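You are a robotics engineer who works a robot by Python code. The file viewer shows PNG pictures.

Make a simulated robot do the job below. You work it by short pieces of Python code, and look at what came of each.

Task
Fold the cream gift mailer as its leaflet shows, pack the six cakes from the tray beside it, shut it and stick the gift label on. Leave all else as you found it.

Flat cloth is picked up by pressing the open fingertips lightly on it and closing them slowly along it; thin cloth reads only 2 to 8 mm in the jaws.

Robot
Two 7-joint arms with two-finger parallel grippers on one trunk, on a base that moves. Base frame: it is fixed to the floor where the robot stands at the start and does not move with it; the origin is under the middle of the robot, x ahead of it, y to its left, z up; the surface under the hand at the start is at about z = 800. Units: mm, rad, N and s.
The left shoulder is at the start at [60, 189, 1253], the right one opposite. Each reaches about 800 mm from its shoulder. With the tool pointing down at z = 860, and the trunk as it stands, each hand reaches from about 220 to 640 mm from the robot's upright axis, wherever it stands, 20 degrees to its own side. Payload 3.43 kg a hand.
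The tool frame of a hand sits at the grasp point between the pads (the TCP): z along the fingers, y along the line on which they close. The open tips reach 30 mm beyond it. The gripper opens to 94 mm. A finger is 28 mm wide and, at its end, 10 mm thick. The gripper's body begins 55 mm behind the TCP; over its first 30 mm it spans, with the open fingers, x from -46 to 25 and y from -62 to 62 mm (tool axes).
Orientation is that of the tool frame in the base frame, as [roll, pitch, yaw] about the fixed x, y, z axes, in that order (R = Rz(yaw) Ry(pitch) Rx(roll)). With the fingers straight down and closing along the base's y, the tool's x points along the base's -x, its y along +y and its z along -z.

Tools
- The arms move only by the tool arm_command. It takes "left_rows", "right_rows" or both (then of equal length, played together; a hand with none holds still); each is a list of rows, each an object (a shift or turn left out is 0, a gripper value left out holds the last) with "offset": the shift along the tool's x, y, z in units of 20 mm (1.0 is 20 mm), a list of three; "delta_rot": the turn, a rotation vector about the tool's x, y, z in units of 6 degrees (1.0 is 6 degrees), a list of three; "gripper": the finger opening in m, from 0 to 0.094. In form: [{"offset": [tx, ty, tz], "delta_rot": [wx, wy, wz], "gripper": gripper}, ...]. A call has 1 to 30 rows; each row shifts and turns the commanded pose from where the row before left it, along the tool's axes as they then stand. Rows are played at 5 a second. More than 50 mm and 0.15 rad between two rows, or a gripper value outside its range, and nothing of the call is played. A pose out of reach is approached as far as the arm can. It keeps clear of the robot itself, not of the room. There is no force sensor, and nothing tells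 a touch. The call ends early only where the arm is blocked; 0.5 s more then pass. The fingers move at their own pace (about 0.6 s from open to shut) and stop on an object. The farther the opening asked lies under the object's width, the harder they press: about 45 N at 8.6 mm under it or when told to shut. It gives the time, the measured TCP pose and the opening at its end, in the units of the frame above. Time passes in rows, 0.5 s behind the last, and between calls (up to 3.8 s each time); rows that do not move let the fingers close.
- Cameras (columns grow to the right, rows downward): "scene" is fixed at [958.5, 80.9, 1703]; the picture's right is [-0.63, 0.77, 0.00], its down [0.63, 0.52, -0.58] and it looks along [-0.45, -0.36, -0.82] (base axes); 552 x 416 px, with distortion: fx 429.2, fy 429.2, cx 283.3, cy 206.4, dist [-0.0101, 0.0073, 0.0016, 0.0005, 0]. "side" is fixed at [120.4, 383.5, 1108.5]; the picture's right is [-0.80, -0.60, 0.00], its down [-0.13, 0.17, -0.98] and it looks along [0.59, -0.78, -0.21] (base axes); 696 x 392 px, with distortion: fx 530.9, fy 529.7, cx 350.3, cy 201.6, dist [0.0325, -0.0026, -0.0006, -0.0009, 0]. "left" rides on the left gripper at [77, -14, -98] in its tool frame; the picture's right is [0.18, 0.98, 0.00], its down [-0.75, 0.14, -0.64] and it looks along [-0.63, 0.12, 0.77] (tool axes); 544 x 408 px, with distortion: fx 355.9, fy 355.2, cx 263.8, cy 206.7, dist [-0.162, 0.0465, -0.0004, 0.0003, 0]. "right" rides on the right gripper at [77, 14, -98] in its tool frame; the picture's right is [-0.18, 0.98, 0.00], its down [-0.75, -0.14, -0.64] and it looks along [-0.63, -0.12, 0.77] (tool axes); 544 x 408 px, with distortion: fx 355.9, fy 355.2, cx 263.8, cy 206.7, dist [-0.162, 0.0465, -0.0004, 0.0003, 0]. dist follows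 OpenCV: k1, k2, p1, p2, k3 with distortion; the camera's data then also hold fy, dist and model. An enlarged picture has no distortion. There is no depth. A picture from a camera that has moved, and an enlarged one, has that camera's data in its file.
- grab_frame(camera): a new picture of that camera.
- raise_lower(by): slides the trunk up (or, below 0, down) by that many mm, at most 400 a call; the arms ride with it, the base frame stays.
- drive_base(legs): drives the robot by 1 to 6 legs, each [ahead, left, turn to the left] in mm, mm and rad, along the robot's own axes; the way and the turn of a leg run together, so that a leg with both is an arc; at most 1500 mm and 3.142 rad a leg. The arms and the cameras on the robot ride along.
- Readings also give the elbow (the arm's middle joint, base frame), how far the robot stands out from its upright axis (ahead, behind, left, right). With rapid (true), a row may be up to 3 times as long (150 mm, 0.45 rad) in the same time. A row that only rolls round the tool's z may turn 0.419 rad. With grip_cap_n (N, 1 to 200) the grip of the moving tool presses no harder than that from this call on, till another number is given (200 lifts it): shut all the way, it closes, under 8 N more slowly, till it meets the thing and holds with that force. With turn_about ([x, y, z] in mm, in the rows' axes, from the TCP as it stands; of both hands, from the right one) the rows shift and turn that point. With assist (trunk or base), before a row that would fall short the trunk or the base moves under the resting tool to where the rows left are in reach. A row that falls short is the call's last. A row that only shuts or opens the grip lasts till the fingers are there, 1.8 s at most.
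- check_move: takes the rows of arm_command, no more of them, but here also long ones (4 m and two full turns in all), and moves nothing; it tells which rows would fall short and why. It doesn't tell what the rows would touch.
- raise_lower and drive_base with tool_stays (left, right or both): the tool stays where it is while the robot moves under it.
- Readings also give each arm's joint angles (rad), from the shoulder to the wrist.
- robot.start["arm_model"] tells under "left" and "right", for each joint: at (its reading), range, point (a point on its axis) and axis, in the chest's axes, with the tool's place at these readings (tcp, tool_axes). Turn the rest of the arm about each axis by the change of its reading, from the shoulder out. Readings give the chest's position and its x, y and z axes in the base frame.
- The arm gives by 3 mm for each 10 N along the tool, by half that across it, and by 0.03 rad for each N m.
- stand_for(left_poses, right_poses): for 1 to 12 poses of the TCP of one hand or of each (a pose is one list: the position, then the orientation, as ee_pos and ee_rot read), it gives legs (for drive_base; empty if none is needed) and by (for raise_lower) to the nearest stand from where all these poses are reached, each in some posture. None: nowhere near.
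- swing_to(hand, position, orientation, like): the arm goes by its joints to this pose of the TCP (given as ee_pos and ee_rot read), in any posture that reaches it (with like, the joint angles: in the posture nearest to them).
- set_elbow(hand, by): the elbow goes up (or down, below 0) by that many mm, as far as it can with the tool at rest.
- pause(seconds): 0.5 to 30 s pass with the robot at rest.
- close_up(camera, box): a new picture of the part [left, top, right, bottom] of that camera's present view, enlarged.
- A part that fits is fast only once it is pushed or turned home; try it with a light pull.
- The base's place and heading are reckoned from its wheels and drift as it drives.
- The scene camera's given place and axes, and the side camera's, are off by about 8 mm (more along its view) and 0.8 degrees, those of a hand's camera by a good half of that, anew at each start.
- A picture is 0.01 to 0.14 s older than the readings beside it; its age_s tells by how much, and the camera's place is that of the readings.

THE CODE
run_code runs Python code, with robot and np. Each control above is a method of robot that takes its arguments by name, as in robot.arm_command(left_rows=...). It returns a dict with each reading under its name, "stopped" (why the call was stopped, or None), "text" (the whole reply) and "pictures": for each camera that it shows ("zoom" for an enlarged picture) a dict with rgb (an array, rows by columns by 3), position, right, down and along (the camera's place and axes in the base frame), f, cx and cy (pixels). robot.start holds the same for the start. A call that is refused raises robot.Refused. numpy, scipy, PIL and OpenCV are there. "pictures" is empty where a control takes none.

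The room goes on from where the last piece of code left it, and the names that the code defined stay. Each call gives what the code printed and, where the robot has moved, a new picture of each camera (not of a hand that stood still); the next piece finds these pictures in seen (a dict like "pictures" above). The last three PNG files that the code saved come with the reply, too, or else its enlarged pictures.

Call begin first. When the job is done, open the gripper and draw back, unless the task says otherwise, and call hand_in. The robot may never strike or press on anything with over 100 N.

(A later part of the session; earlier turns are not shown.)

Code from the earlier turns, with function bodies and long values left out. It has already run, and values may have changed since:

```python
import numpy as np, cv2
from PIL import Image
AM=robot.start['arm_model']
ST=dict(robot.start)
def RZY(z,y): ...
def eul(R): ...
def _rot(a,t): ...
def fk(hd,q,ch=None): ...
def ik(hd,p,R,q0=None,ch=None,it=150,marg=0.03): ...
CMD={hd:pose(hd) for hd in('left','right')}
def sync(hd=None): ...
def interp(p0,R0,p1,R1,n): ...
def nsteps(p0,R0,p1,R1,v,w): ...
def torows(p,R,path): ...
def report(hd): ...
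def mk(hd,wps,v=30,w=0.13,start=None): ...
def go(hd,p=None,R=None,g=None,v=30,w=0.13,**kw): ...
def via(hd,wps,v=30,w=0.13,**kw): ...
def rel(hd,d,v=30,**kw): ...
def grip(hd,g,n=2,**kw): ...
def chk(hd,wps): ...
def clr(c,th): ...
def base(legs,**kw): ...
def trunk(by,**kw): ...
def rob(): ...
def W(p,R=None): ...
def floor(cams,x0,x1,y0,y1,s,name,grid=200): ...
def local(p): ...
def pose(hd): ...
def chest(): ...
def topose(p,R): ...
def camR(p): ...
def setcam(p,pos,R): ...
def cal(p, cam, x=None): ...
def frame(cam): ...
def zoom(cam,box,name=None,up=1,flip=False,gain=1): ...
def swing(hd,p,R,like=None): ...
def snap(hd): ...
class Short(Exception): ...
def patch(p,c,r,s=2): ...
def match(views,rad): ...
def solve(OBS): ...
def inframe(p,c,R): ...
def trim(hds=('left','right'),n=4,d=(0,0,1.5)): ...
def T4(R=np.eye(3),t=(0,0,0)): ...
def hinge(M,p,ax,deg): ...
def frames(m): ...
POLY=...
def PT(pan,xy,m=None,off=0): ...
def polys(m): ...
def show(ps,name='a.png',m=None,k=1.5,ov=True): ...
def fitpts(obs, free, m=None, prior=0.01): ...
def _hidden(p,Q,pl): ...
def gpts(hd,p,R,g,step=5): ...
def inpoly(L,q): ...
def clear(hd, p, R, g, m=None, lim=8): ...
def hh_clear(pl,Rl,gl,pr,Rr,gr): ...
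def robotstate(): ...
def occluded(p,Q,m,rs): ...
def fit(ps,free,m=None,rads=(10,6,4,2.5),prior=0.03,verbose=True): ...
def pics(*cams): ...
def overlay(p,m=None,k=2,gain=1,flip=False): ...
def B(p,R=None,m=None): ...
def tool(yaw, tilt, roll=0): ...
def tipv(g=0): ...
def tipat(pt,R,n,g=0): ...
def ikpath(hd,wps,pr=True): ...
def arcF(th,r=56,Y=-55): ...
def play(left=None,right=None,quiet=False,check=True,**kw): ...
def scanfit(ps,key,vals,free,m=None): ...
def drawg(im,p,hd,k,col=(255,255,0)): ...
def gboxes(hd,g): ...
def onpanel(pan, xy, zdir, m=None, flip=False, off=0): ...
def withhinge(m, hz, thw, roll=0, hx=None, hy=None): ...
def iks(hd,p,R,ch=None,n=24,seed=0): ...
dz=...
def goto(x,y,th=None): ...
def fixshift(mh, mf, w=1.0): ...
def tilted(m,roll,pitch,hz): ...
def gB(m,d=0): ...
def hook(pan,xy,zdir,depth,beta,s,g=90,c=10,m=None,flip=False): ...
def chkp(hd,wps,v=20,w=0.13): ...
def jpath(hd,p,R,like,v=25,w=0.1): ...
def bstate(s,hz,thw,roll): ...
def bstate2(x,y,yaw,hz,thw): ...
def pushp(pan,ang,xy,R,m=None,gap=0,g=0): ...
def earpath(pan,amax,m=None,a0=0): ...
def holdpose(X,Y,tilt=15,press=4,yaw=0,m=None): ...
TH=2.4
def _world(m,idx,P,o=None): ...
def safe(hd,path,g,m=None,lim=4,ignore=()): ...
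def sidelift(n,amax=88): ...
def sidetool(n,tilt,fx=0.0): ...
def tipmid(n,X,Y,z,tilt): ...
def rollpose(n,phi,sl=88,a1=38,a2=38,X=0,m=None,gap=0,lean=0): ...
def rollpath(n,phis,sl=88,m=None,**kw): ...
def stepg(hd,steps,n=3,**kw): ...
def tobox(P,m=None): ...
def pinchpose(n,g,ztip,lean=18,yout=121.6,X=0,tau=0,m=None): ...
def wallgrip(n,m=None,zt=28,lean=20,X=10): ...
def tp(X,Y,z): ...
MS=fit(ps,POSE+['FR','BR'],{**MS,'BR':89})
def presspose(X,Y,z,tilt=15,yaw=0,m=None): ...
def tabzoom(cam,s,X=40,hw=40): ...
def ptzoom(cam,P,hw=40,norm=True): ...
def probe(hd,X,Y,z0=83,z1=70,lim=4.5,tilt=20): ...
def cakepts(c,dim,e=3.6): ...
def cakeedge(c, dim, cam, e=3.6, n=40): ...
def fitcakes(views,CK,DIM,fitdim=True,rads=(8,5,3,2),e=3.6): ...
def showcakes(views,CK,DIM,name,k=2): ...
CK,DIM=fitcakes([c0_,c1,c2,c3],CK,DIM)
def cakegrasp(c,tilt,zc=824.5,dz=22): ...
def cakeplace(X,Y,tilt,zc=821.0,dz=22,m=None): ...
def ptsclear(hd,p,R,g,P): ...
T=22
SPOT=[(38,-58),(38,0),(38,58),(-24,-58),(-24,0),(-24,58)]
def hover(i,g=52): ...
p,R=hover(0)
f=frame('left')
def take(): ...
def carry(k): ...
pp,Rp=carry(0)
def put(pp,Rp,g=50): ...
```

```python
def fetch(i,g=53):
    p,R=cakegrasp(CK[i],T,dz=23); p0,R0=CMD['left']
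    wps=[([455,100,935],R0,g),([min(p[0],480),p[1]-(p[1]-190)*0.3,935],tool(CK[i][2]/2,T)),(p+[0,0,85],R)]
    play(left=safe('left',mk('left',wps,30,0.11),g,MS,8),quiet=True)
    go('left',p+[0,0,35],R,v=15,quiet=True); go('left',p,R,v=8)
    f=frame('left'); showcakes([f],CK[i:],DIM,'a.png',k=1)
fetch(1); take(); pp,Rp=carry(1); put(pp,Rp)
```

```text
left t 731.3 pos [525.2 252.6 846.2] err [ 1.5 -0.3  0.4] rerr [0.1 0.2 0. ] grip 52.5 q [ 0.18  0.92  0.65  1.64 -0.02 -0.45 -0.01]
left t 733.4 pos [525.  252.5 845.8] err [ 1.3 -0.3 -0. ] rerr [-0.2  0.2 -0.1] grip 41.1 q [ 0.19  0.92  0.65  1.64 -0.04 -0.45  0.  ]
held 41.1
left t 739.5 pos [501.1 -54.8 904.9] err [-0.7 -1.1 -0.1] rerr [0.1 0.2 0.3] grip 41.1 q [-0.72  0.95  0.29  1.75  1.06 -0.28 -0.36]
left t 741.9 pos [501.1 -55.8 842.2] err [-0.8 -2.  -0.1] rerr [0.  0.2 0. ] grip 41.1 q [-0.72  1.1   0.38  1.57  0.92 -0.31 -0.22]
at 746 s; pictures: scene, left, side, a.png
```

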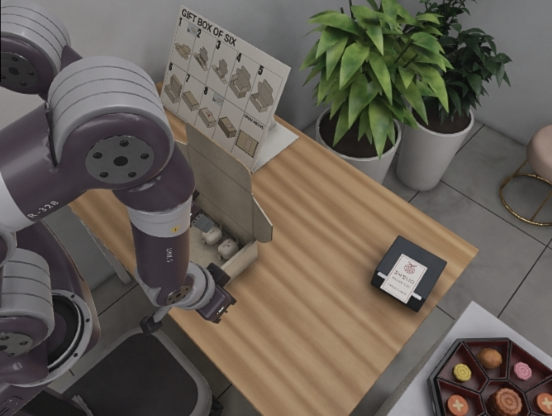

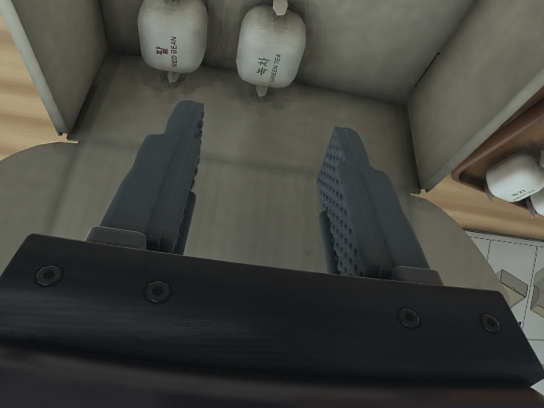

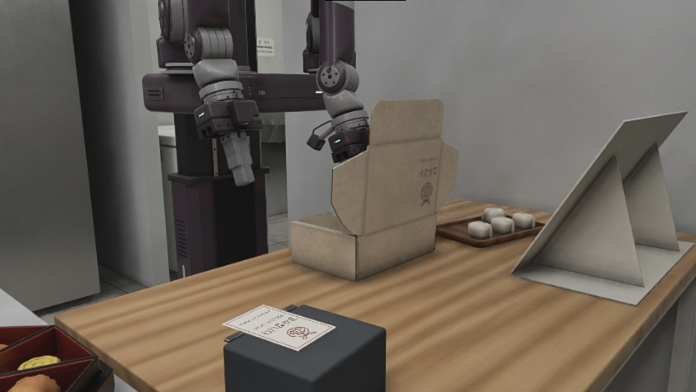

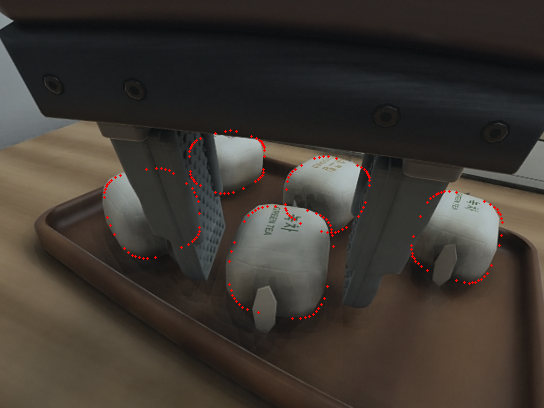

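```python
fetch(2,55)
```

```text
left t 753.2 pos [537.  314.5 849. ] err [-0.4 -1.1  3.2] rerr [ 0.   0.2 -0.2] grip 55.6 q [ 0.18  1.04  0.44  1.6   0.96 -0.34 -0.14]
at 753 s; pictures: scene, left, side, a.png
```

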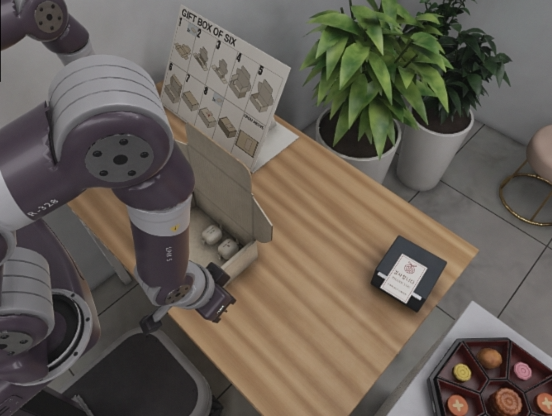

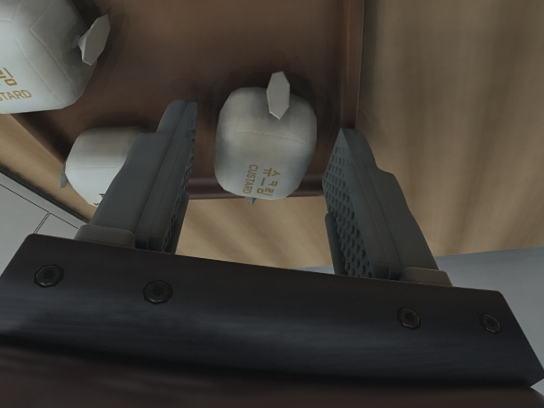

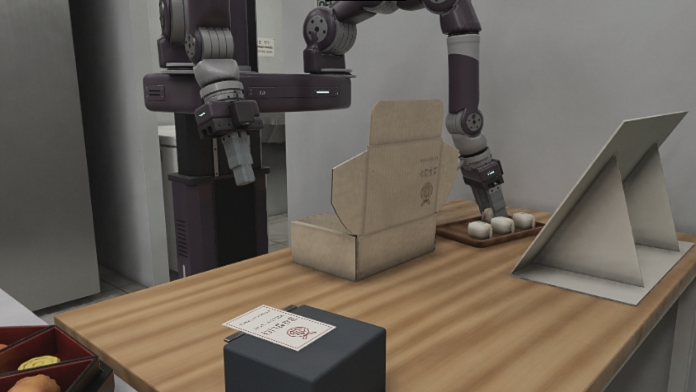

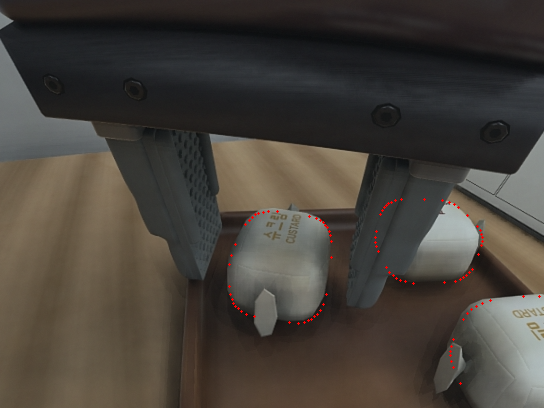

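```python
rel('left',[0,0,5],v=3)
take(); pp,Rp=carry(2); put(pp+[0,0,5],Rp)
```

```text
left t 753.9 pos [536.6 314.8 851.3] err [-0.8 -0.8  0.5] rerr [-0.   0.1 -0.2] grip 55.6 q [ 0.18  1.03  0.44  1.61  0.96 -0.34 -0.14]
left t 756.7 pos [536.7 314.9 851.6] err [-0.7 -0.7  0.8] rerr [-0.2 -0.1  0.1] grip 37.5 q [ 0.18  1.02  0.45  1.6   0.95 -0.34 -0.13]
held 37.5
left t 764.0 pos [501.5   4.5 907.4] err [-0.9  0.2  2.4] rerr [ 0.1 -0.  -0. ] grip 37.5 q [-0.58  0.79  0.55  1.73  0.7  -0.33 -0.12]
left t 766.3 pos [504.1   2.7 848. ] err [ 1.6 -1.6  0.7] rerr [ 0.1 -0.1 -0. ] grip 37.5 q [-0.58  0.96  0.6   1.56  0.62 -0.36 -0.04]
at 770 s; pictures: scene, left, side
```

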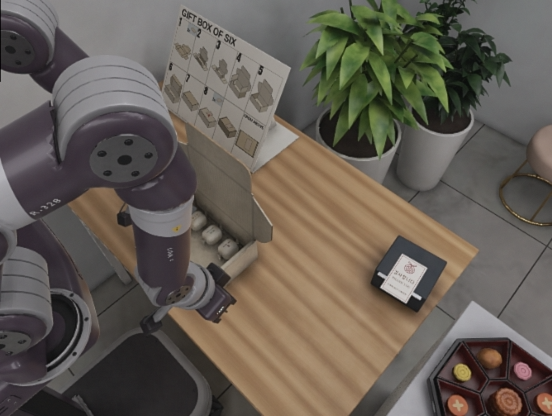

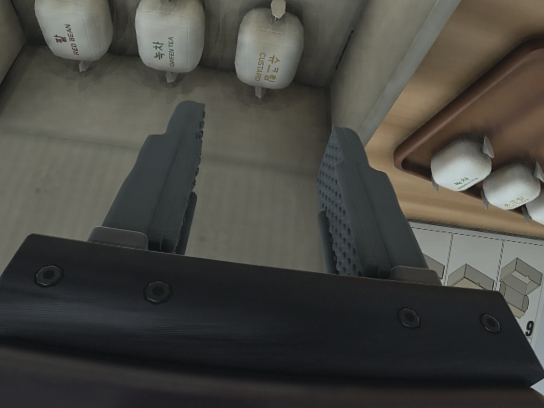

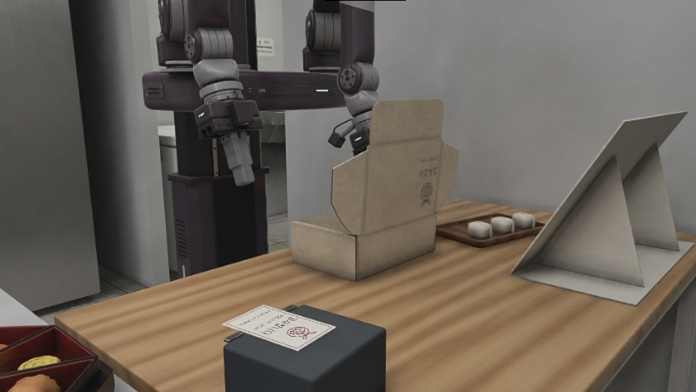

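```python
def fetch2(i,g=52):
    fetch(i,g); p,R=CMD['left']; e=pose('left')[0][2]-p[2]; dz=0
    if e>2.2: dz=e+1.5; rel('left',[0,0,dz],v=3)
    return dz
dz=fetch2(3); take(); pp,Rp=carry(4); put(pp+[0,0,dz],Rp)
```

```text
left t 775.6 pos [573.  183.5 846.3] err [-0.5 -0.1  0.5] rerr [-0.1 -0.  -0. ] grip 51.8 q [ 0.05  0.96  0.62  1.46 -0.39 -0.3   0.1 ]
left t 777.5 pos [573.4 183.2 845.9] err [-0.1 -0.4  0.1] rerr [-0.1  0.2 -0.2] grip 40.9 q [ 0.05  0.96  0.62  1.46 -0.39 -0.29  0.1 ]
held 41.5
left t 784.2 pos [443.  -54.6 913.5] err [ 0.2 -1.5  1.5] rerr [0.1 0.1 0.2] grip 28.0 q [-0.84  0.77  0.53  1.77  0.97 -0.35 -0.14]
STOPPED stopped in row 3 (left hand): the arm was blocked; the commanded pose is now the measured one []
left t 786.4 pos [444.2 -58.9 870.2] err [ 4.4 -5.8 27.9] rerr [-1.4 -0.9  0.4] grip 28.1 q [-0.84  0.87  0.64  1.62  0.81 -0.39  0.03]
Traceback (most recent call last):
  File "code136", line 5, in <module>
    dz=fetch2(3); take(); pp,Rp=carry(4); put(pp+[0,0,dz],Rp)
                                          ~~~^^^^^^^^^^^^^^^^
  File "code132", line 2, in put
    go('left',pp+[0,0,12],Rp,v=14,quiet=True); go('left',pp+[0,0,0],Rp,v=3)
                                               ~~^^^^^^^^^^^^^^^^^^^^^^^^^^
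  File "code44", line 13, in play
    _play(quiet=quiet or i+30<n,**seg,**kw)
    ~~~~~^^^^^^^^^^^^^^^^^^^^^^^^^^^^^^^^^^
Short
at 786 s; pictures: scene, left, side, a.png
```

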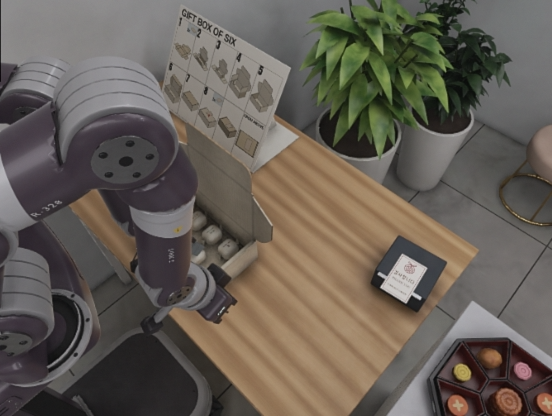

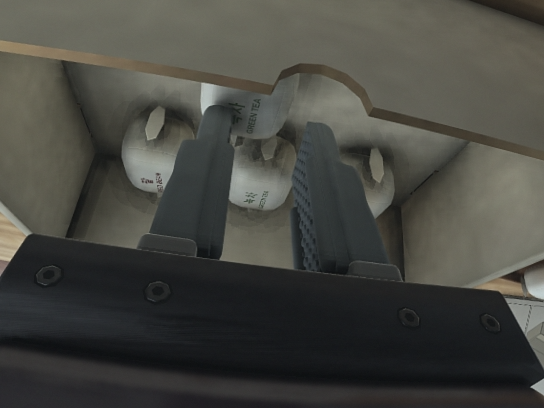

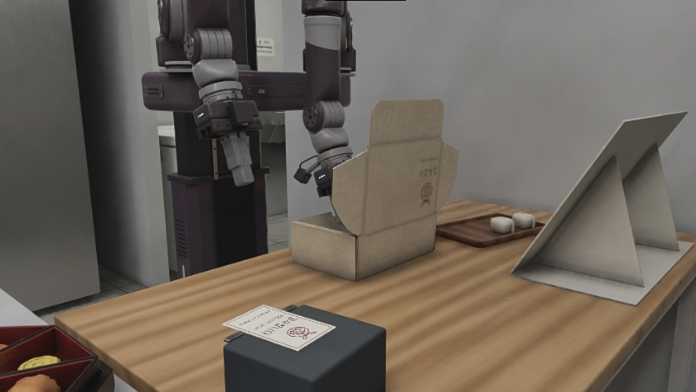

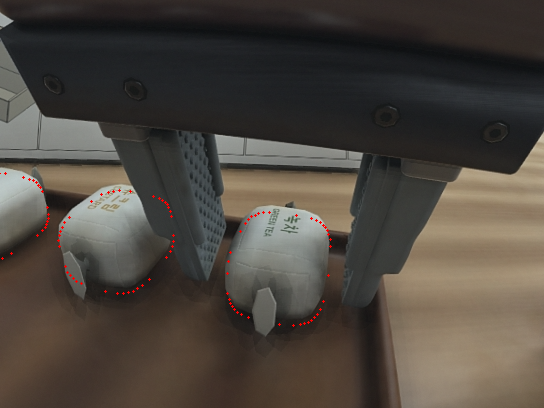

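```python
print(LAST['text'])
p,R=CMD['left']; go('left',p+[0,0,25],R,v=10); go('left',[420,-53,960],tool(0,5),g=70)
f4=frame('left'); Image.fromarray(f4['rgb'][::-1,::-1]).resize((1088,816)).save('a.png')
Image.fromarray(ptzoom('left',B([-24,0,20]),hw=70)).resize((1088,816)).save('b.png')
```

```text
t: 786.4
left_ee_pos: [303.6, -335.8, 870.2]
left_ee_rot: [-3.116, 0.399, -0.219]
left_gripper_width: 28.1
left_joint angles: [-0.838, 0.866, 0.642, 1.616, 0.81, -0.387, 0.033]
left_elbow: [399.9, -396.8, 1328.2]
right_ee_pos: [412.8, -150.5, 985.4]
right_ee_rot: [3.14, 0.347, -0.223]
right_gripper_width: 0.0
right_joint angles: [0.415, 0.257, 0.803, 2.278, -0.278, -0.532, -0.161]
right_elbow: [467.6, -156.0, 1451.1]
left joints allow a turn about the tool's z of: [3.142, -4.189]
trunk travel left (down, up): [-823.0, 167.0]
robot x, y, heading: [634.2, -473.1, 2.909]
stands out: [380.0, 251.0, 279.0, 332.0]
chest position: [635.3, -469.7, 1250.9]
chest axes: [[-0.9731, 0.2303, -0.001], [-0.2303, -0.9731, 0.0017], [-0.0006, 0.0019, 1.0]]
stopped in row 3 (left hand): the arm was blocked; the commanded pose is now the measured one
left t 788.2 pos [444.5 -55.7 890.8] err [ 0.3  3.2 -4.4] rerr [ 0.3  0.1 -0. ] grip 28.2 q [-0.84  0.8   0.62  1.69  0.85 -0.38 -0.01]
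left t 790.5 pos [419.6 -50.8 957.8] err [-0.4  2.2 -2.2] rerr [0.2 0.2 0.2] grip 69.7 q [-0.75  0.97 -0.18  2.19  2.6  -0.12 -1.84]
at 790 s; pictures: scene, left, side, a.png, b.png
```

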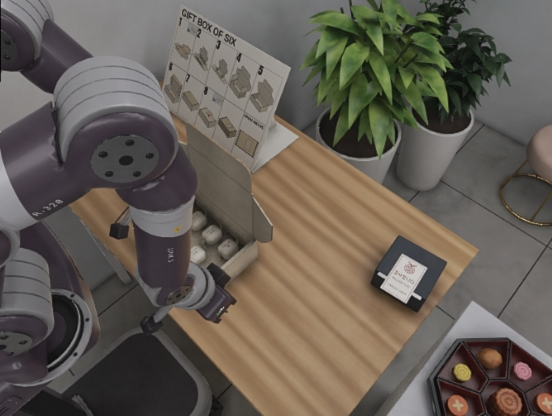

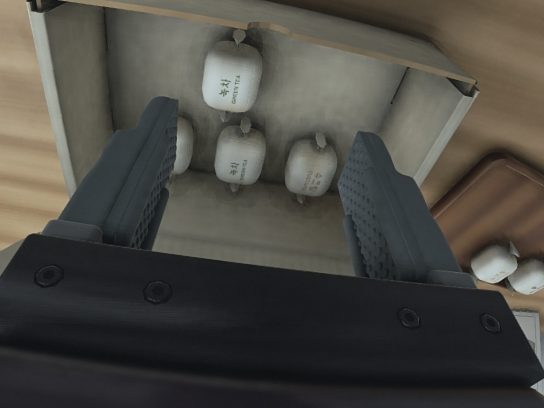

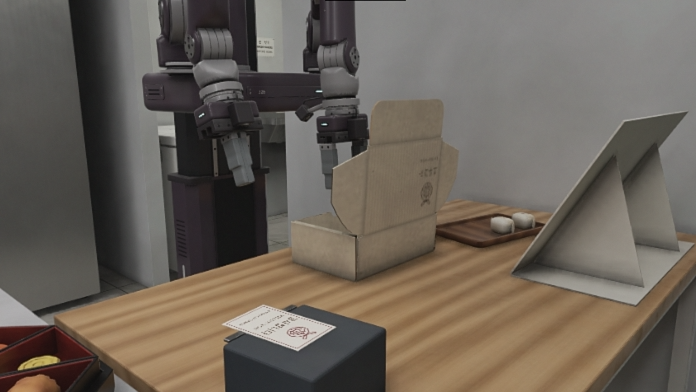

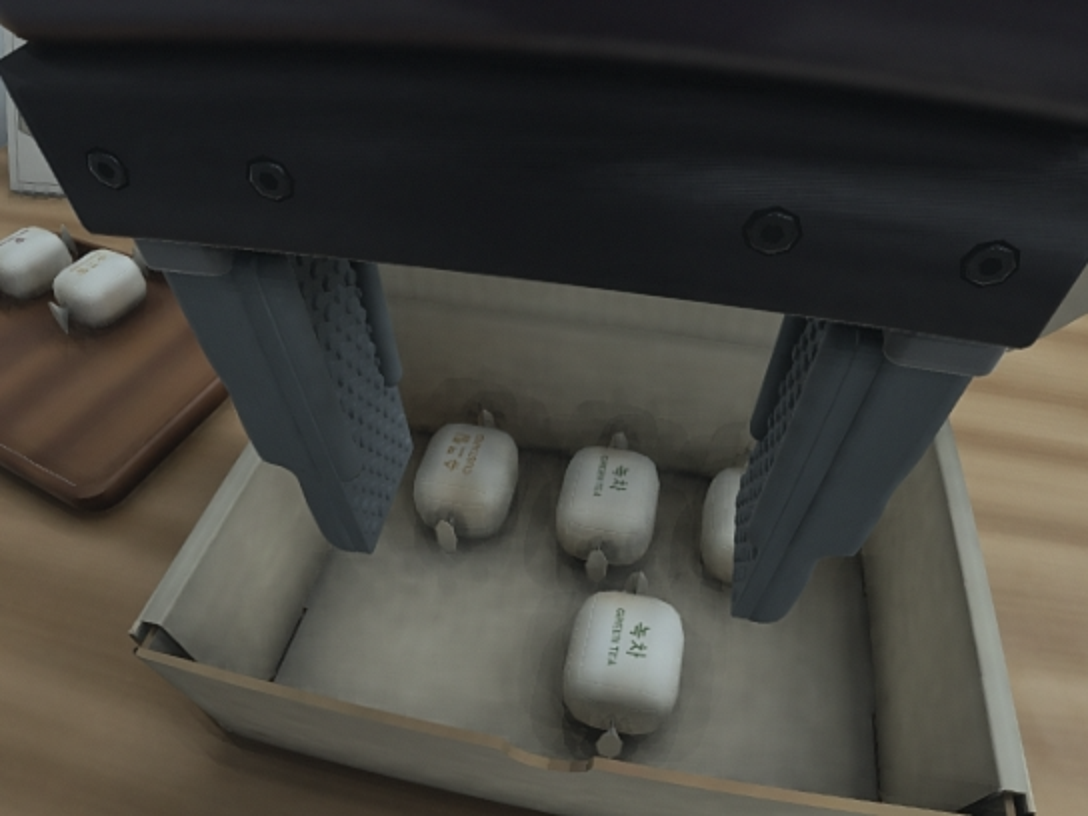

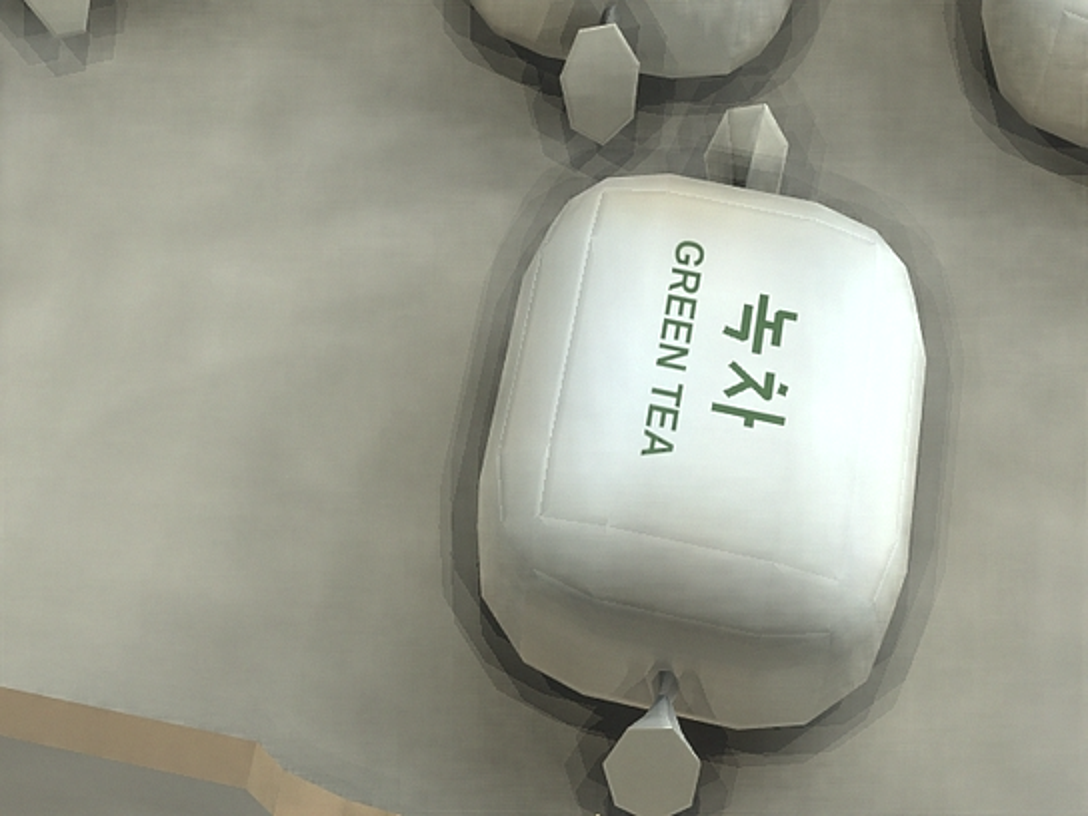

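```python
p=np.array([450,0,960.]); R=tool(0,T)
q=ik('left',p,R,q0=[-0.6,0.7,0.55,1.9,0.7,-0.35,-0.1])[0]; swing('left',p,R,like=q)
trim()
ps=pics(); m=fit(ps,['x','y','yaw','F','Bk','Lid'],MS); MS.update(m)
INB=np.array([list(B([X,Y,0])[:2])+[0] for X,Y in((38,-58),(38,0),(38,58),(-24,-12))],float)
D2=DIM.copy(); D2[3]=818.8
INB,_=fitcakes([f4,ps[0]],INB,D2,fitdim=False)
print([tobox(np.r_[c[:2],800],MS).round(1) for c in INB])
```

```text
left t 792.7 pos [450.6   0.8 960.8] err [0.6 0.8 0.8] rerr [ 0.   0.2 -0.1] grip 69.7 q [-0.69  0.58  0.54  1.98  0.77 -0.35 -0.08]
left trim [ 0.98 -0.11  0.1 ] [0.16 0.34 0.06] sd [0.78 0.56 0.25]
right trim [-0.21 -0.21  0.35] [-0.03  0.12  0.1 ] sd [0.28 0.8  0.88]
x=473.8 y=-54.2 yaw=-0.8 F=86.9 Bk=89.3 Lid=-3.8 | n [150, 200, 205, 461] med 0.36
[[ 510.9 -112.     1.7]
 [ 511.   -54.4   -0.2]
 [ 512.3    4.2   -0.1]
 [ 446.3  -69.2   -1.2]] [ 22.   19.   16.  818.8] 0.24
[array([ 37.9, -57.3,   0. ]), array([37.1,  0.4,  0. ]), array([37.7, 58.9,  0. ]), array([-27.3, -15.4,   0. ])]
at 796 s; pictures: scene, left, side
```

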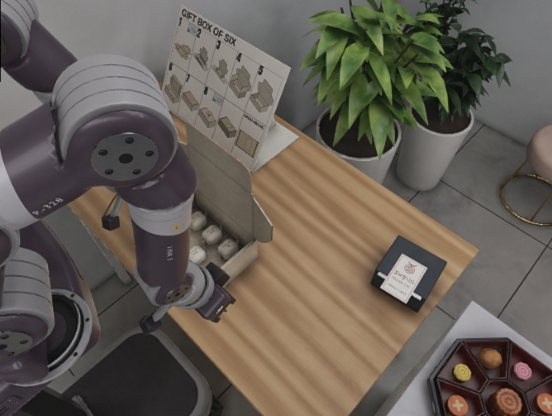

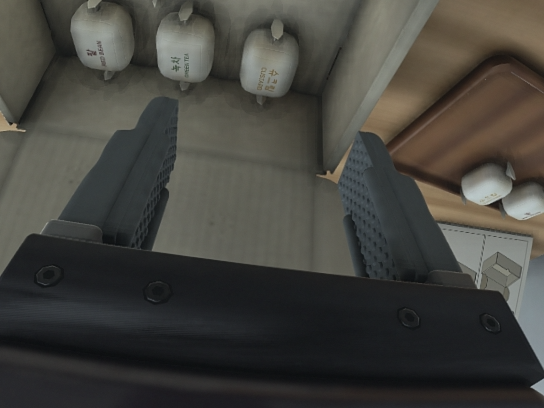

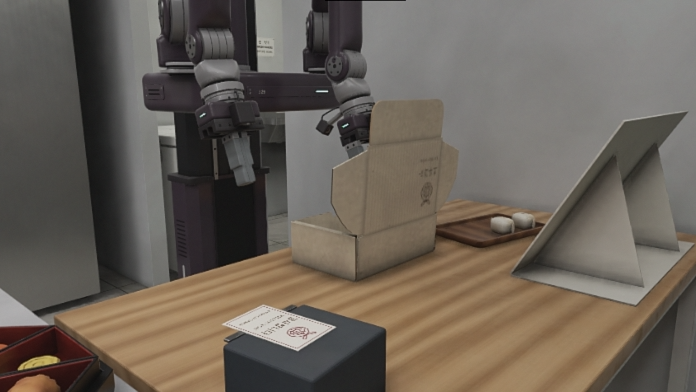

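```python
p,R=cakegrasp(INB[3],T,zc=826,dz=23)
print(clear('left',p,R,52,MS,8))
go('left',p+[2,0,65],R,g=52,v=20,quiet=True); go('left',p+[0,0,28],R,v=12); go('left',p,R,v=5)
play(left=[(p,R,28)],grip_cap_n=8,quiet=True); grip('left',28,3)
g=ST['left_gripper_width']; assert 34<g<40,g
pp,Rp=cakeplace(-24,0,T,zc=826,dz=23)
go('left',p+[0,0,4],R,v=3,quiet=True); go('left',pp+[0,0,4],Rp,v=5,quiet=True); go('left',pp,Rp,v=2)
grip('left',50,4,quiet=True); go('left',pp+[0,0,35],Rp,v=10,quiet=True); go('left',[450,pp[1],935],Rp,v=20)
```

```text
{}
left t 798.5 pos [436.3 -68.8 874.3] err [-1.4  0.2 -1. ] rerr [ 0.1 -0.2 -0. ] grip 51.6 q [-0.88  0.92  0.49  1.7   0.92 -0.37 -0.06]
left t 799.9 pos [437.6 -69.1 848.7] err [-0.1 -0.1  1.4] rerr [ 0.1 -0.2 -0. ] grip 51.6 q [-0.88  1.    0.52  1.62  0.88 -0.38 -0.02]
left t 802.0 pos [437.7 -69.2 848.7] err [-0.1 -0.2  1.4] rerr [ 0.1 -0.3  0.2] grip 37.4 q [-0.88  1.    0.52  1.62  0.88 -0.39 -0.01]
left t 804.5 pos [441.5 -54.4 847.6] err [ 0.2 -0.6  0.3] rerr [ 0.  -0.3 -0.2] grip 37.4 q [-0.84  0.97  0.57  1.62  0.8  -0.4   0.04]
left t 808.1 pos [449.7 -53.3 935.3] err [-0.3  0.5  0.3] rerr [-0.  -0.1 -0. ] grip 50.5 q [-0.82  0.75  0.43  1.87  0.99 -0.34 -0.18]
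at 808 s; pictures: scene, left, side
```

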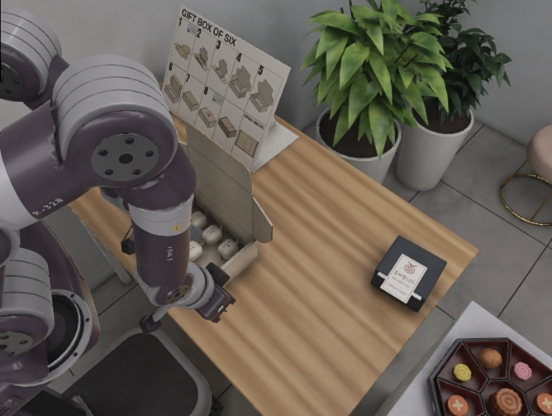

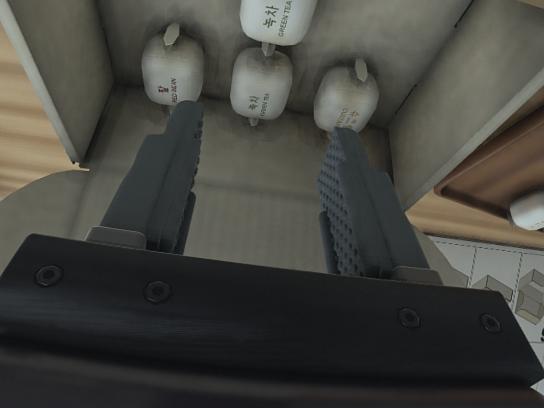

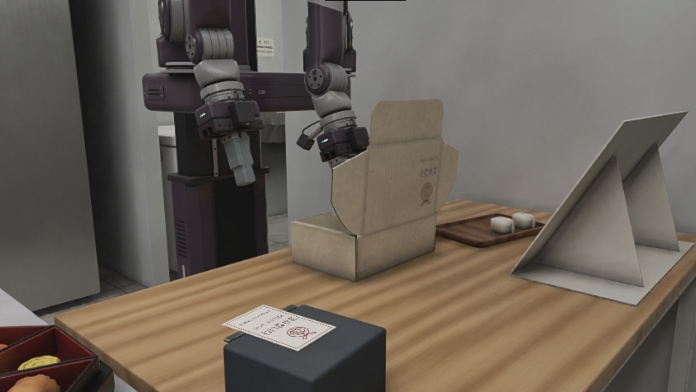

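```python
def fetch3(i,g=54):
    p,R=cakegrasp(CK[i],T,zc=829.5,dz=23); p0,R0=CMD['left']
    wps=[([455,100,937],R0,g),([480,p[1]-(p[1]-190)*0.3,937],tool(CK[i][2]/2,T)),(p+[-45,0,70],R)]
    play(left=safe('left',mk('left',wps,30,0.11),g,MS,8),quiet=True)
    fa=frame('left'); go('left',p+[-5,0,35],R,v=15,quiet=True); fb=frame('left')
    c,_=fitcakes([fa,fb],CK[i:i+1],DIM,fitdim=False,rads=(6,3,2)); print('was',CK[i].round(1)); assert np.abs(c[0]-CK[i]).max()<8; CK[i]=c[0]
    p,R=cakegrasp(CK[i],T,zc=829.5,dz=23); go('left',p,R,v=8)
    f=frame('left'); showcakes([f],CK[i:],DIM,'a.png',k=1)
def take3():
    p,R=CMD['left']; play(left=[(p,R,28)],grip_cap_n=8,quiet=True); grip('left',28,3)
    g=ST['left_gripper_width']; assert 34<g<39.5,g
    go('left',p+[0,0,20],R,v=7,quiet=True); go('left',p+[0,0,86],R,v=20,quiet=True); print('held',ST['left_gripper_width']); assert ST['left_gripper_width']>34
fetch3(4); take3(); pp,Rp=carry(5)
```

```text
[[598.4 249.3 -14.7]] [ 22.   19.   16.  822.3] 0.43
was [597.8 249.3 -16.6]
left t 814.8 pos [592.4 250.8 851.4] err [ 2.3 -0.7  0.6] rerr [-0.1 -0.1 -0.1] grip 53.6 q [ 0.23  1.05  0.44  1.49 -0.74 -0.26  0.28]
left t 817.0 pos [592.2 250.8 851.1] err [ 2.1 -0.8  0.3] rerr [-0.1 -0.3 -0.2] grip 37.4 q [ 0.23  1.05  0.45  1.49 -0.73 -0.26  0.26]
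held 37.4
left t 823.4 pos [444.8   5.7 913. ] err [-0.2  1.5  1. ] rerr [-0.2 -0.2 -0.1] grip 37.4 q [-0.69  0.67  0.7   1.81  0.61 -0.43  0.08]
at 823 s; pictures: scene, left, side, a.png
```

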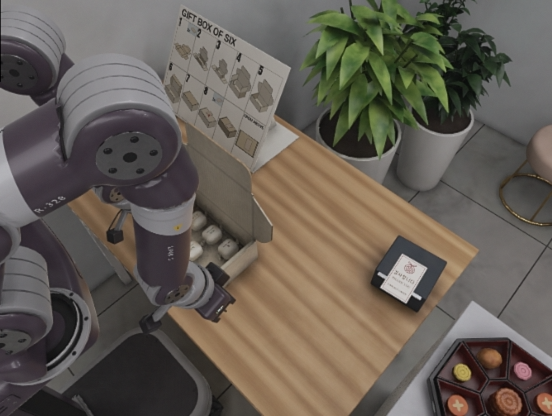

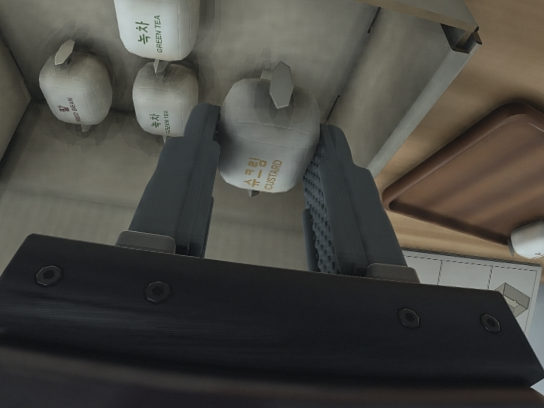

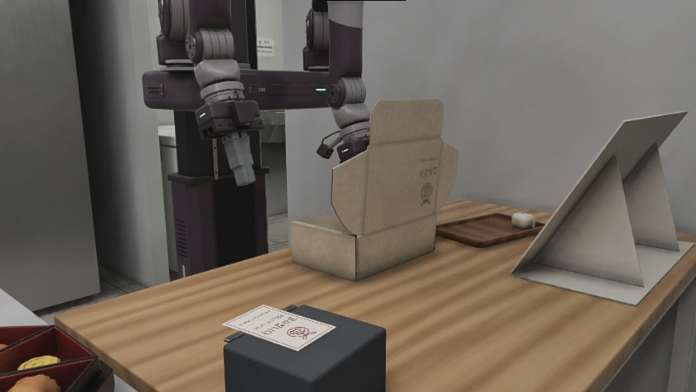

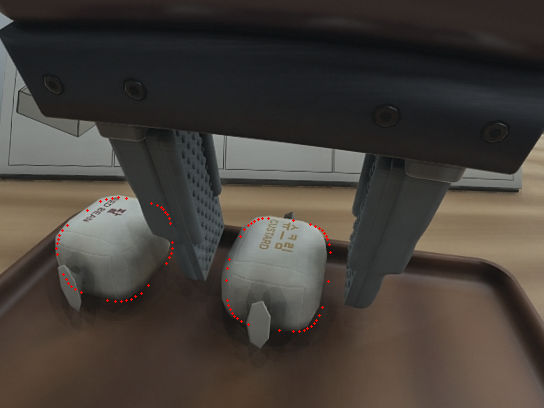

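```python
def put3(pp,Rp,g=50):
    assert ST['left_gripper_width']>34
    go('left',pp+[0,0,28],Rp,v=12,quiet=True); assert ST['left_gripper_width']>34 and pose('left')[0][2]-CMD['left'][0][2]<3.5
    go('left',pp+[0,0,8],Rp,v=7,quiet=True); assert pose('left')[0][2]-CMD['left'][0][2]<3.5
    go('left',pp,Rp,v=3)
    grip('left',g,4,quiet=True)
    go('left',pp+[0,0,35],Rp,v=10,quiet=True); go('left',[pp[0]+5,pp[1],937],Rp,v=20,quiet=True)
put3(pp+[1,0,5],Rp)
fetch3(5); take3(); pp,Rp=carry(3)
```

```text
left t 826.5 pos [444.4   4.  848.9] err [ 1.4 -0.2  1.6] rerr [-0.1 -0.2  0.1] grip 37.4 q [-0.7   0.86  0.76  1.64  0.55 -0.48  0.16]
[[614.6 316.9 -18.5]] [ 22.   19.   16.  822.3] 0.27
was [613.8 317.3 -18.4]
left t 836.9 pos [608.2 320.8 850.3] err [ 1.8  1.1 -0.5] rerr [ 0.  -0.4  0. ] grip 54.5 q [ 0.39  1.24  0.14  1.52 -1.34 -0.26  0.66]
left t 839.6 pos [608.  321.  849.9] err [ 1.6  1.3 -0.9] rerr [-0.3  0.   0.1] grip 37.5 q [ 0.39  1.25  0.12  1.52 -1.38 -0.26  0.7 ]
held 37.5
left t 847.3 pos [ 444.4 -113.4  915. ] err [ 0.9 -1.6  3. ] rerr [-0.3 -0.3 -0.1] grip 37.5 q [-0.94  0.94  0.26  1.77  1.32 -0.32 -0.42]
at 847 s; pictures: scene, left, side, a.png
```

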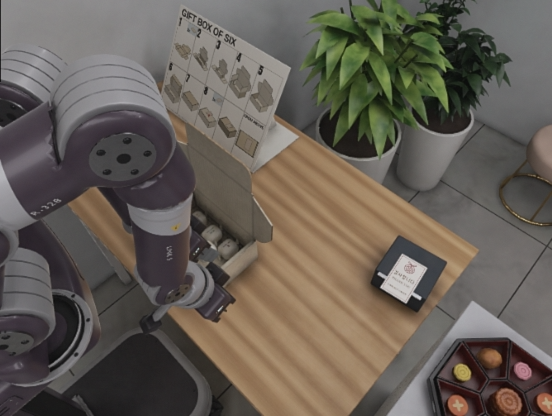

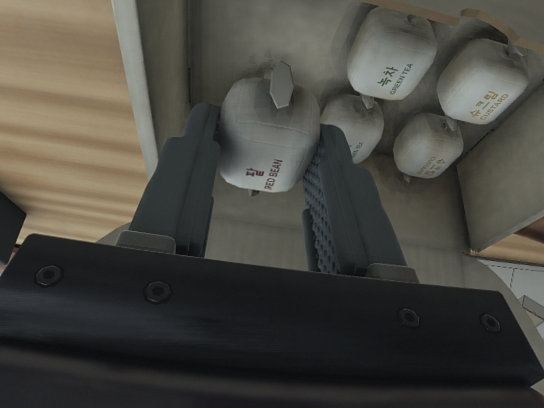

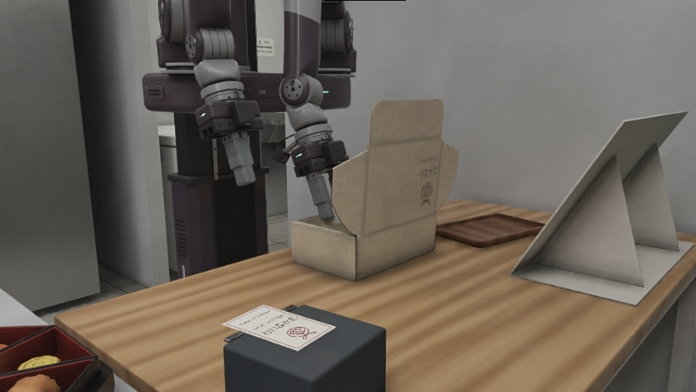

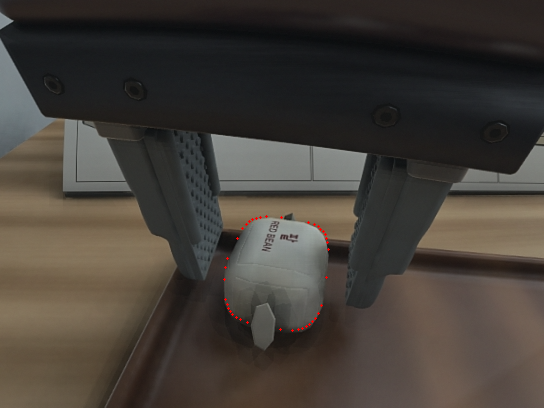

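```python
put3(pp+[1,0,5.5],Rp)
go('left',[390,-40,965],tool(0,20),g=90)
ps=pics(); m=fit(ps,['x','y','yaw','F','Bk','Lid'],MS); MS.update(m)
INB=np.array([list(B([X,Y,0])[:2])+[0] for X,Y in SPOT],float)
INB,_=fitcakes([ps[0]],INB,D2,fitdim=False)
print([tobox(np.r_[c[:2],800],MS).round(1) for c in INB])
Image.fromarray(ps[0]['rgb'][::-1,::-1]).resize((1088,816)).save('a.png')
```

```text
left t 851.2 pos [ 442.6 -112.5  848.9] err [ 1.2 -0.7  1.1] rerr [-0.3 -0.3 -0.1] grip 37.5 q [-0.94  1.09  0.37  1.57  1.16 -0.33 -0.25]
left t 856.0 pos [390.  -40.8 965.6] err [ 0.  -0.8  0.6] rerr [-0.3 -0.4 -0.2] grip 90.3 q [-0.93  0.54  0.55  2.02  1.   -0.34 -0.07]
x=473.9 y=-53.9 yaw=-0.5 F=89.3 Bk=89.6 Lid=-4.2 | n [204, 197, 211, 451] med 0.36
[[ 510.9 -111.2    0.6]
 [ 511.   -53.7   -0.3]
 [ 512.6    4.9   -0.5]
 [ 450.3 -111.7   -1.6]
 [ 449.   -53.4   -2.1]
 [ 452.3    4.    -0.5]] [ 22.   19.   16.  818.8] 0.14
[array([ 37.5, -57. ,   0. ]), array([37.1,  0.6,  0. ]), array([38.1, 59.2,  0. ]), array([-23.1, -58. ,   0. ]), array([-24.9,   0.3,   0. ]), array([-22.2,  57.7,   0. ])]
at 856 s; pictures: scene, left, side, a.png
```

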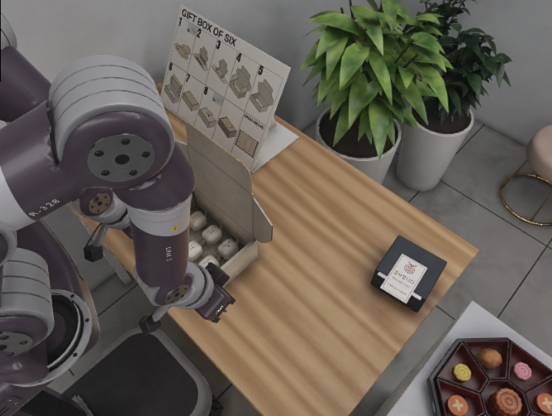

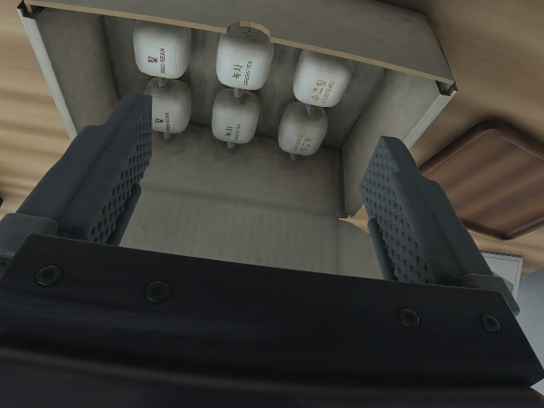

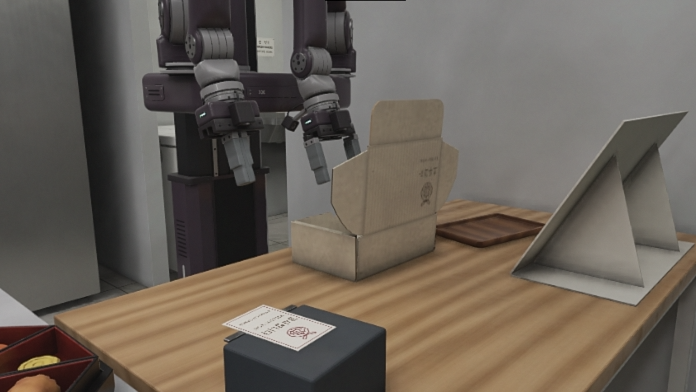

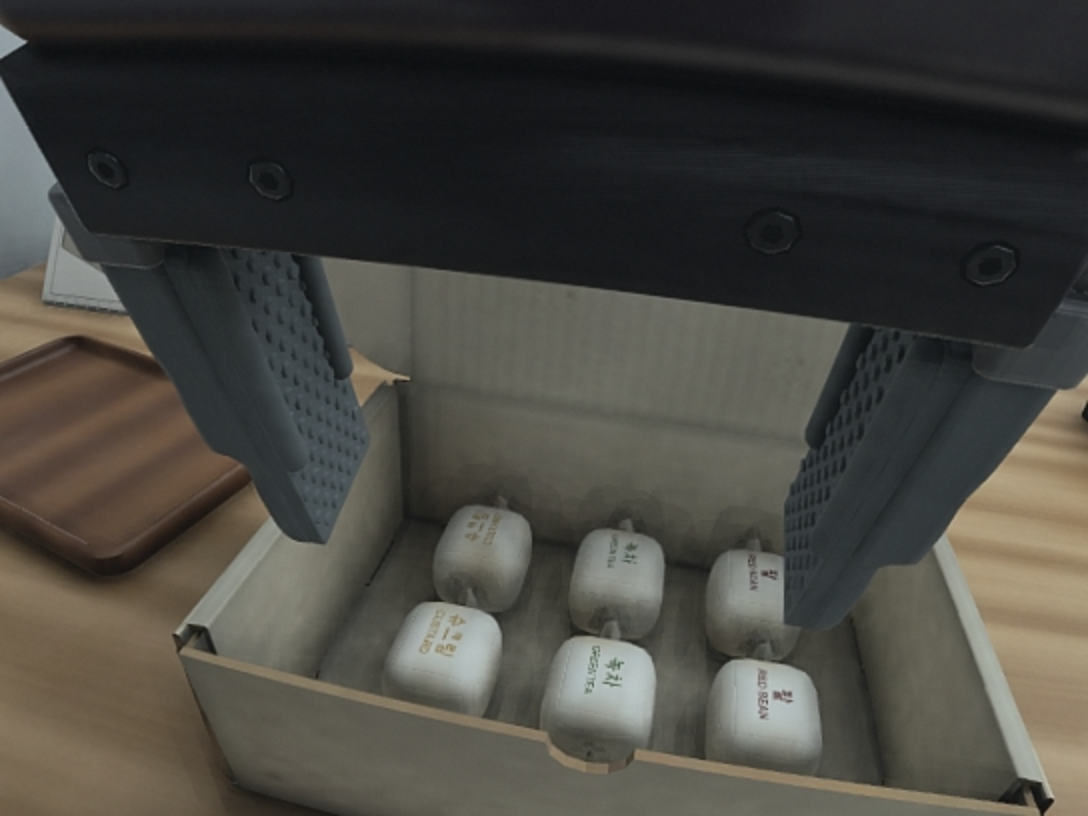

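```python
print({k:POLY[k] for k in('Lid','DL','Tuck')}); print(AM['left']['range'])
F_=frames(MS); print(F_['Lid'].round(2)); print(PT('Lid',(150.5,0)),PT('Lid',(297.5,0)),PT('Tuck',(366,0)),PT('DL',(240,170)),PT('DR',(240,-170)), TH)
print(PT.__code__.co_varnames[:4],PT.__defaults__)
TIPC=np.array([[x,y,z] for x in(-12.5,12.5) for y in(-9.5,9.5) for z in(31.,)]+[[x,y,25] for x in(-14.3,14.3) for y in(-10,10)])
def pan(pan_,xy,m):
    M=frames(m)[pan_]; return M[:3,:3]@np.r_[xy,0]+M[:3,3], -M[:3,2]   # point on inner face, outward normal
def push(pan_,ang,xy,R,m=None,gap=0):
    m=dict(m or MS); m[pan_]=ang; Q,n_=pan(pan_,xy,m); Q=Q+n_*(TH+gap)
    C=TIPC@R.T; d=C@n_; w=np.exp(-(d-d.min())/2.5); c=(C*w[:,None]).sum(0)/w.sum()
    p=Q-c; p=p-n_*((p+C-Q)@n_).min(); return p,R,m
def pinchflat(pan_,xy,R,m=None):
    Q,n_=pan(pan_,xy,m or MS); return Q+n_*TH/2,R
ch=chest()
for dz in (0,120):
    c=(ch[0]+[0,0,dz],ch[1]); print('trunk',dz)
    for nm,hd_,p,R in [('holdR','right',*pinchflat('DR',(238,-146),tool(90,45))),('DL0','left',*push('DL',0,(238,155),tool(-95,45))[:2]),('DL140','left',*push('DL',140,(238,155),tool(-50,45))[:2]),('T0','left',*push('Tuck',0,(350,55),tool(-90,45))[:2]),('T110','left',*push('Tuck',110,(350,55),tool(-60,45))[:2])]:
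        s=iks(hd_,p,R,c,n=12); print(nm,p.round(0),[np.round(a,2).tolist() for a in s[:3]])
```

```text
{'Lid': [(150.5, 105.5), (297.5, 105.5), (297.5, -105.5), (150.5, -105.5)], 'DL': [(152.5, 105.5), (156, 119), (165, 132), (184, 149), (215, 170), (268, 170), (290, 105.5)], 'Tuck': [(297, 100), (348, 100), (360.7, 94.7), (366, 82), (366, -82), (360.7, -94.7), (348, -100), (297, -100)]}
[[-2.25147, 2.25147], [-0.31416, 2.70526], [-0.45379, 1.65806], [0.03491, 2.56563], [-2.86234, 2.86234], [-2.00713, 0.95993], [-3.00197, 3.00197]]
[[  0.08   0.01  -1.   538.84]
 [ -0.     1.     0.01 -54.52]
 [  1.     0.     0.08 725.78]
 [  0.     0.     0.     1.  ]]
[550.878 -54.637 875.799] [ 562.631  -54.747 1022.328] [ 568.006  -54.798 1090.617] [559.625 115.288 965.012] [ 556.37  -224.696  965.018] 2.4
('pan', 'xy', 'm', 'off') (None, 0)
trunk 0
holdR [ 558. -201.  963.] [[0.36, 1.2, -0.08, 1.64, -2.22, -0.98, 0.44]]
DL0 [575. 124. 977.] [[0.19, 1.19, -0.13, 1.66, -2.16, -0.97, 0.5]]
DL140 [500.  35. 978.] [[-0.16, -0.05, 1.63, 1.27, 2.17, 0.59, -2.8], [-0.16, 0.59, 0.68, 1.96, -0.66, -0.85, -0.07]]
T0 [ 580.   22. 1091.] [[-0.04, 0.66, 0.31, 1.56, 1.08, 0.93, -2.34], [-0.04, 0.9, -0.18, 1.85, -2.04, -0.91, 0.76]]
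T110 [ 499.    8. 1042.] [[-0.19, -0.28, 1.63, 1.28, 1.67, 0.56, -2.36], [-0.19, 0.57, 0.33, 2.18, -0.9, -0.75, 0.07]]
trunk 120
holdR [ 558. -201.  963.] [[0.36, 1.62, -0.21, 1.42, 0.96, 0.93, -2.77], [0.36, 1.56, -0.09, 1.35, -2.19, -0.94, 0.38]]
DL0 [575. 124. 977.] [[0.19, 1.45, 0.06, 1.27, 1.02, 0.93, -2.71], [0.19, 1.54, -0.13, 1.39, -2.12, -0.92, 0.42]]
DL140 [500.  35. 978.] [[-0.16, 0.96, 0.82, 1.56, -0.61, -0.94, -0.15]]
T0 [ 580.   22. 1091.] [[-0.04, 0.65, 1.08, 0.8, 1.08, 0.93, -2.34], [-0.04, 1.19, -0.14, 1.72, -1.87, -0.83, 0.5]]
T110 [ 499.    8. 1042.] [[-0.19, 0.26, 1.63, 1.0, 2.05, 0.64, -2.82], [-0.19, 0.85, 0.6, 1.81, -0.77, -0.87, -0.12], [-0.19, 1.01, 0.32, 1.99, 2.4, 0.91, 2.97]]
at 856 s; pictures: none, as the robot has not moved
```

```python
def alignR(R,pan_,m=None):
    Q,n_=pan(pan_,(0,0),m or MS); y=n_*np.sign(n_@R[:,1]); z=R[:,2]-y*(R[:,2]@y); return RZY(z,y)
RH=alignR(tool(90,45),'DR'); pH,_=pinchflat('DR',(238,-144),RH)
p0=pH-RH[:,2]*85
q=ik('right',p0,RH,q0=[0.36,1.2,-0.08,1.64,-2.22,-0.98,0.44]); print(q, fk('right',q[0])[2].round(0))
print(clear('right',p0,RH,34,MS,15),clear('right',pH,RH,34,MS,15))
go('right',[440,-300,1020],tool(30,30),g=34,quiet=True)
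path=jpath('right',p0,RH,q[0]); play(right=safe('right',path,34,MS,15))
ps=pics(); m=fit(ps,['x','y','yaw','Bk','Lid','DR','DL','Tuck'],MS); show(ps,'a.png',m,k=1)
```

```text
(array([ 0.461,  1.153, -0.164,  1.56 , -2.422, -1.18 ,  0.659]), np.float64(0.001459981550193953), np.float64(0.0002414737690004439)) [[ 147. -189. 1149.]
 [ 147. -189. 1249.]
 [ 276. -254. 1314.]
 [ 411. -323. 1372.]
 [ 480. -358. 1320.]
 [ 572. -404. 1167.]
 [ 568. -355. 1118.]]
{} {'tip+:DR': 14.8, 'fin+:DR': 14.8, 'body:DR': 12.4}
right t 860.1 pos [ 561.2 -257.6 1023.6] err [-0.7  1.3  0.8] rerr [-0.1 -0.1  0. ] grip 34.1 q [ 0.46  1.04  0.02  1.48 -2.42 -1.18  0.65]
x=472.9 y=-52.2 yaw=-0.7 Bk=88.4 Lid=-2.4 DR=6.8 DL=0.5 Tuck=-2.2 | n [217, 309, 180, 444] med 0.27
at 860 s; pictures: scene, right, side
```

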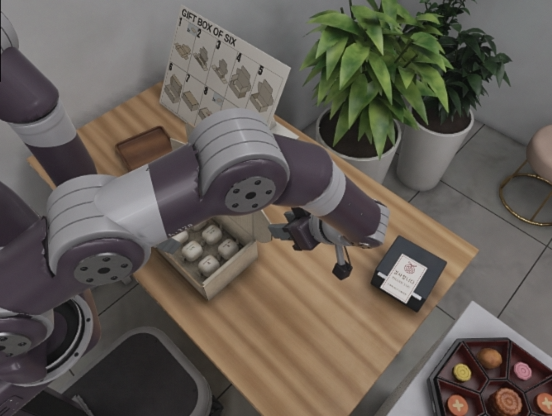

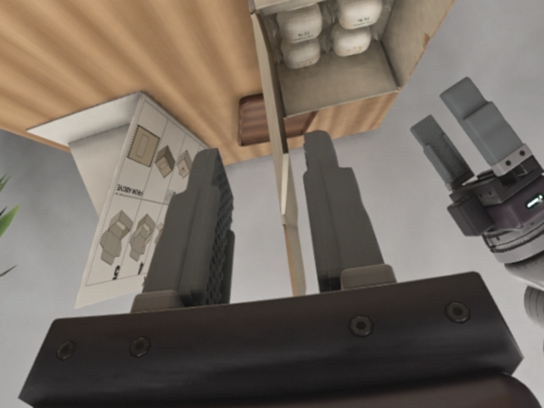

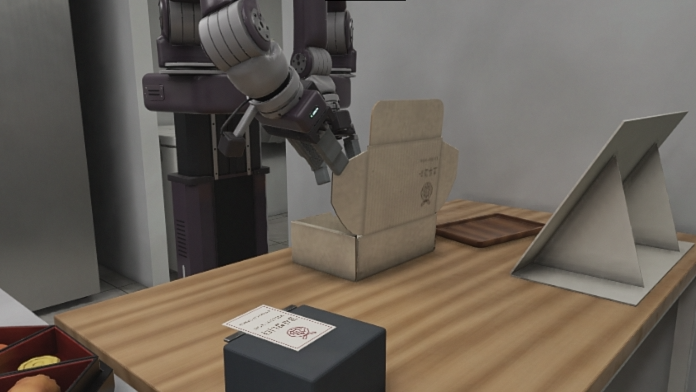

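```python
im=overlay(ps[1],m,k=2); Image.fromarray(im[::-1,::-1]).save('a.png')
```

```text
at 860 s; pictures: a.png
```

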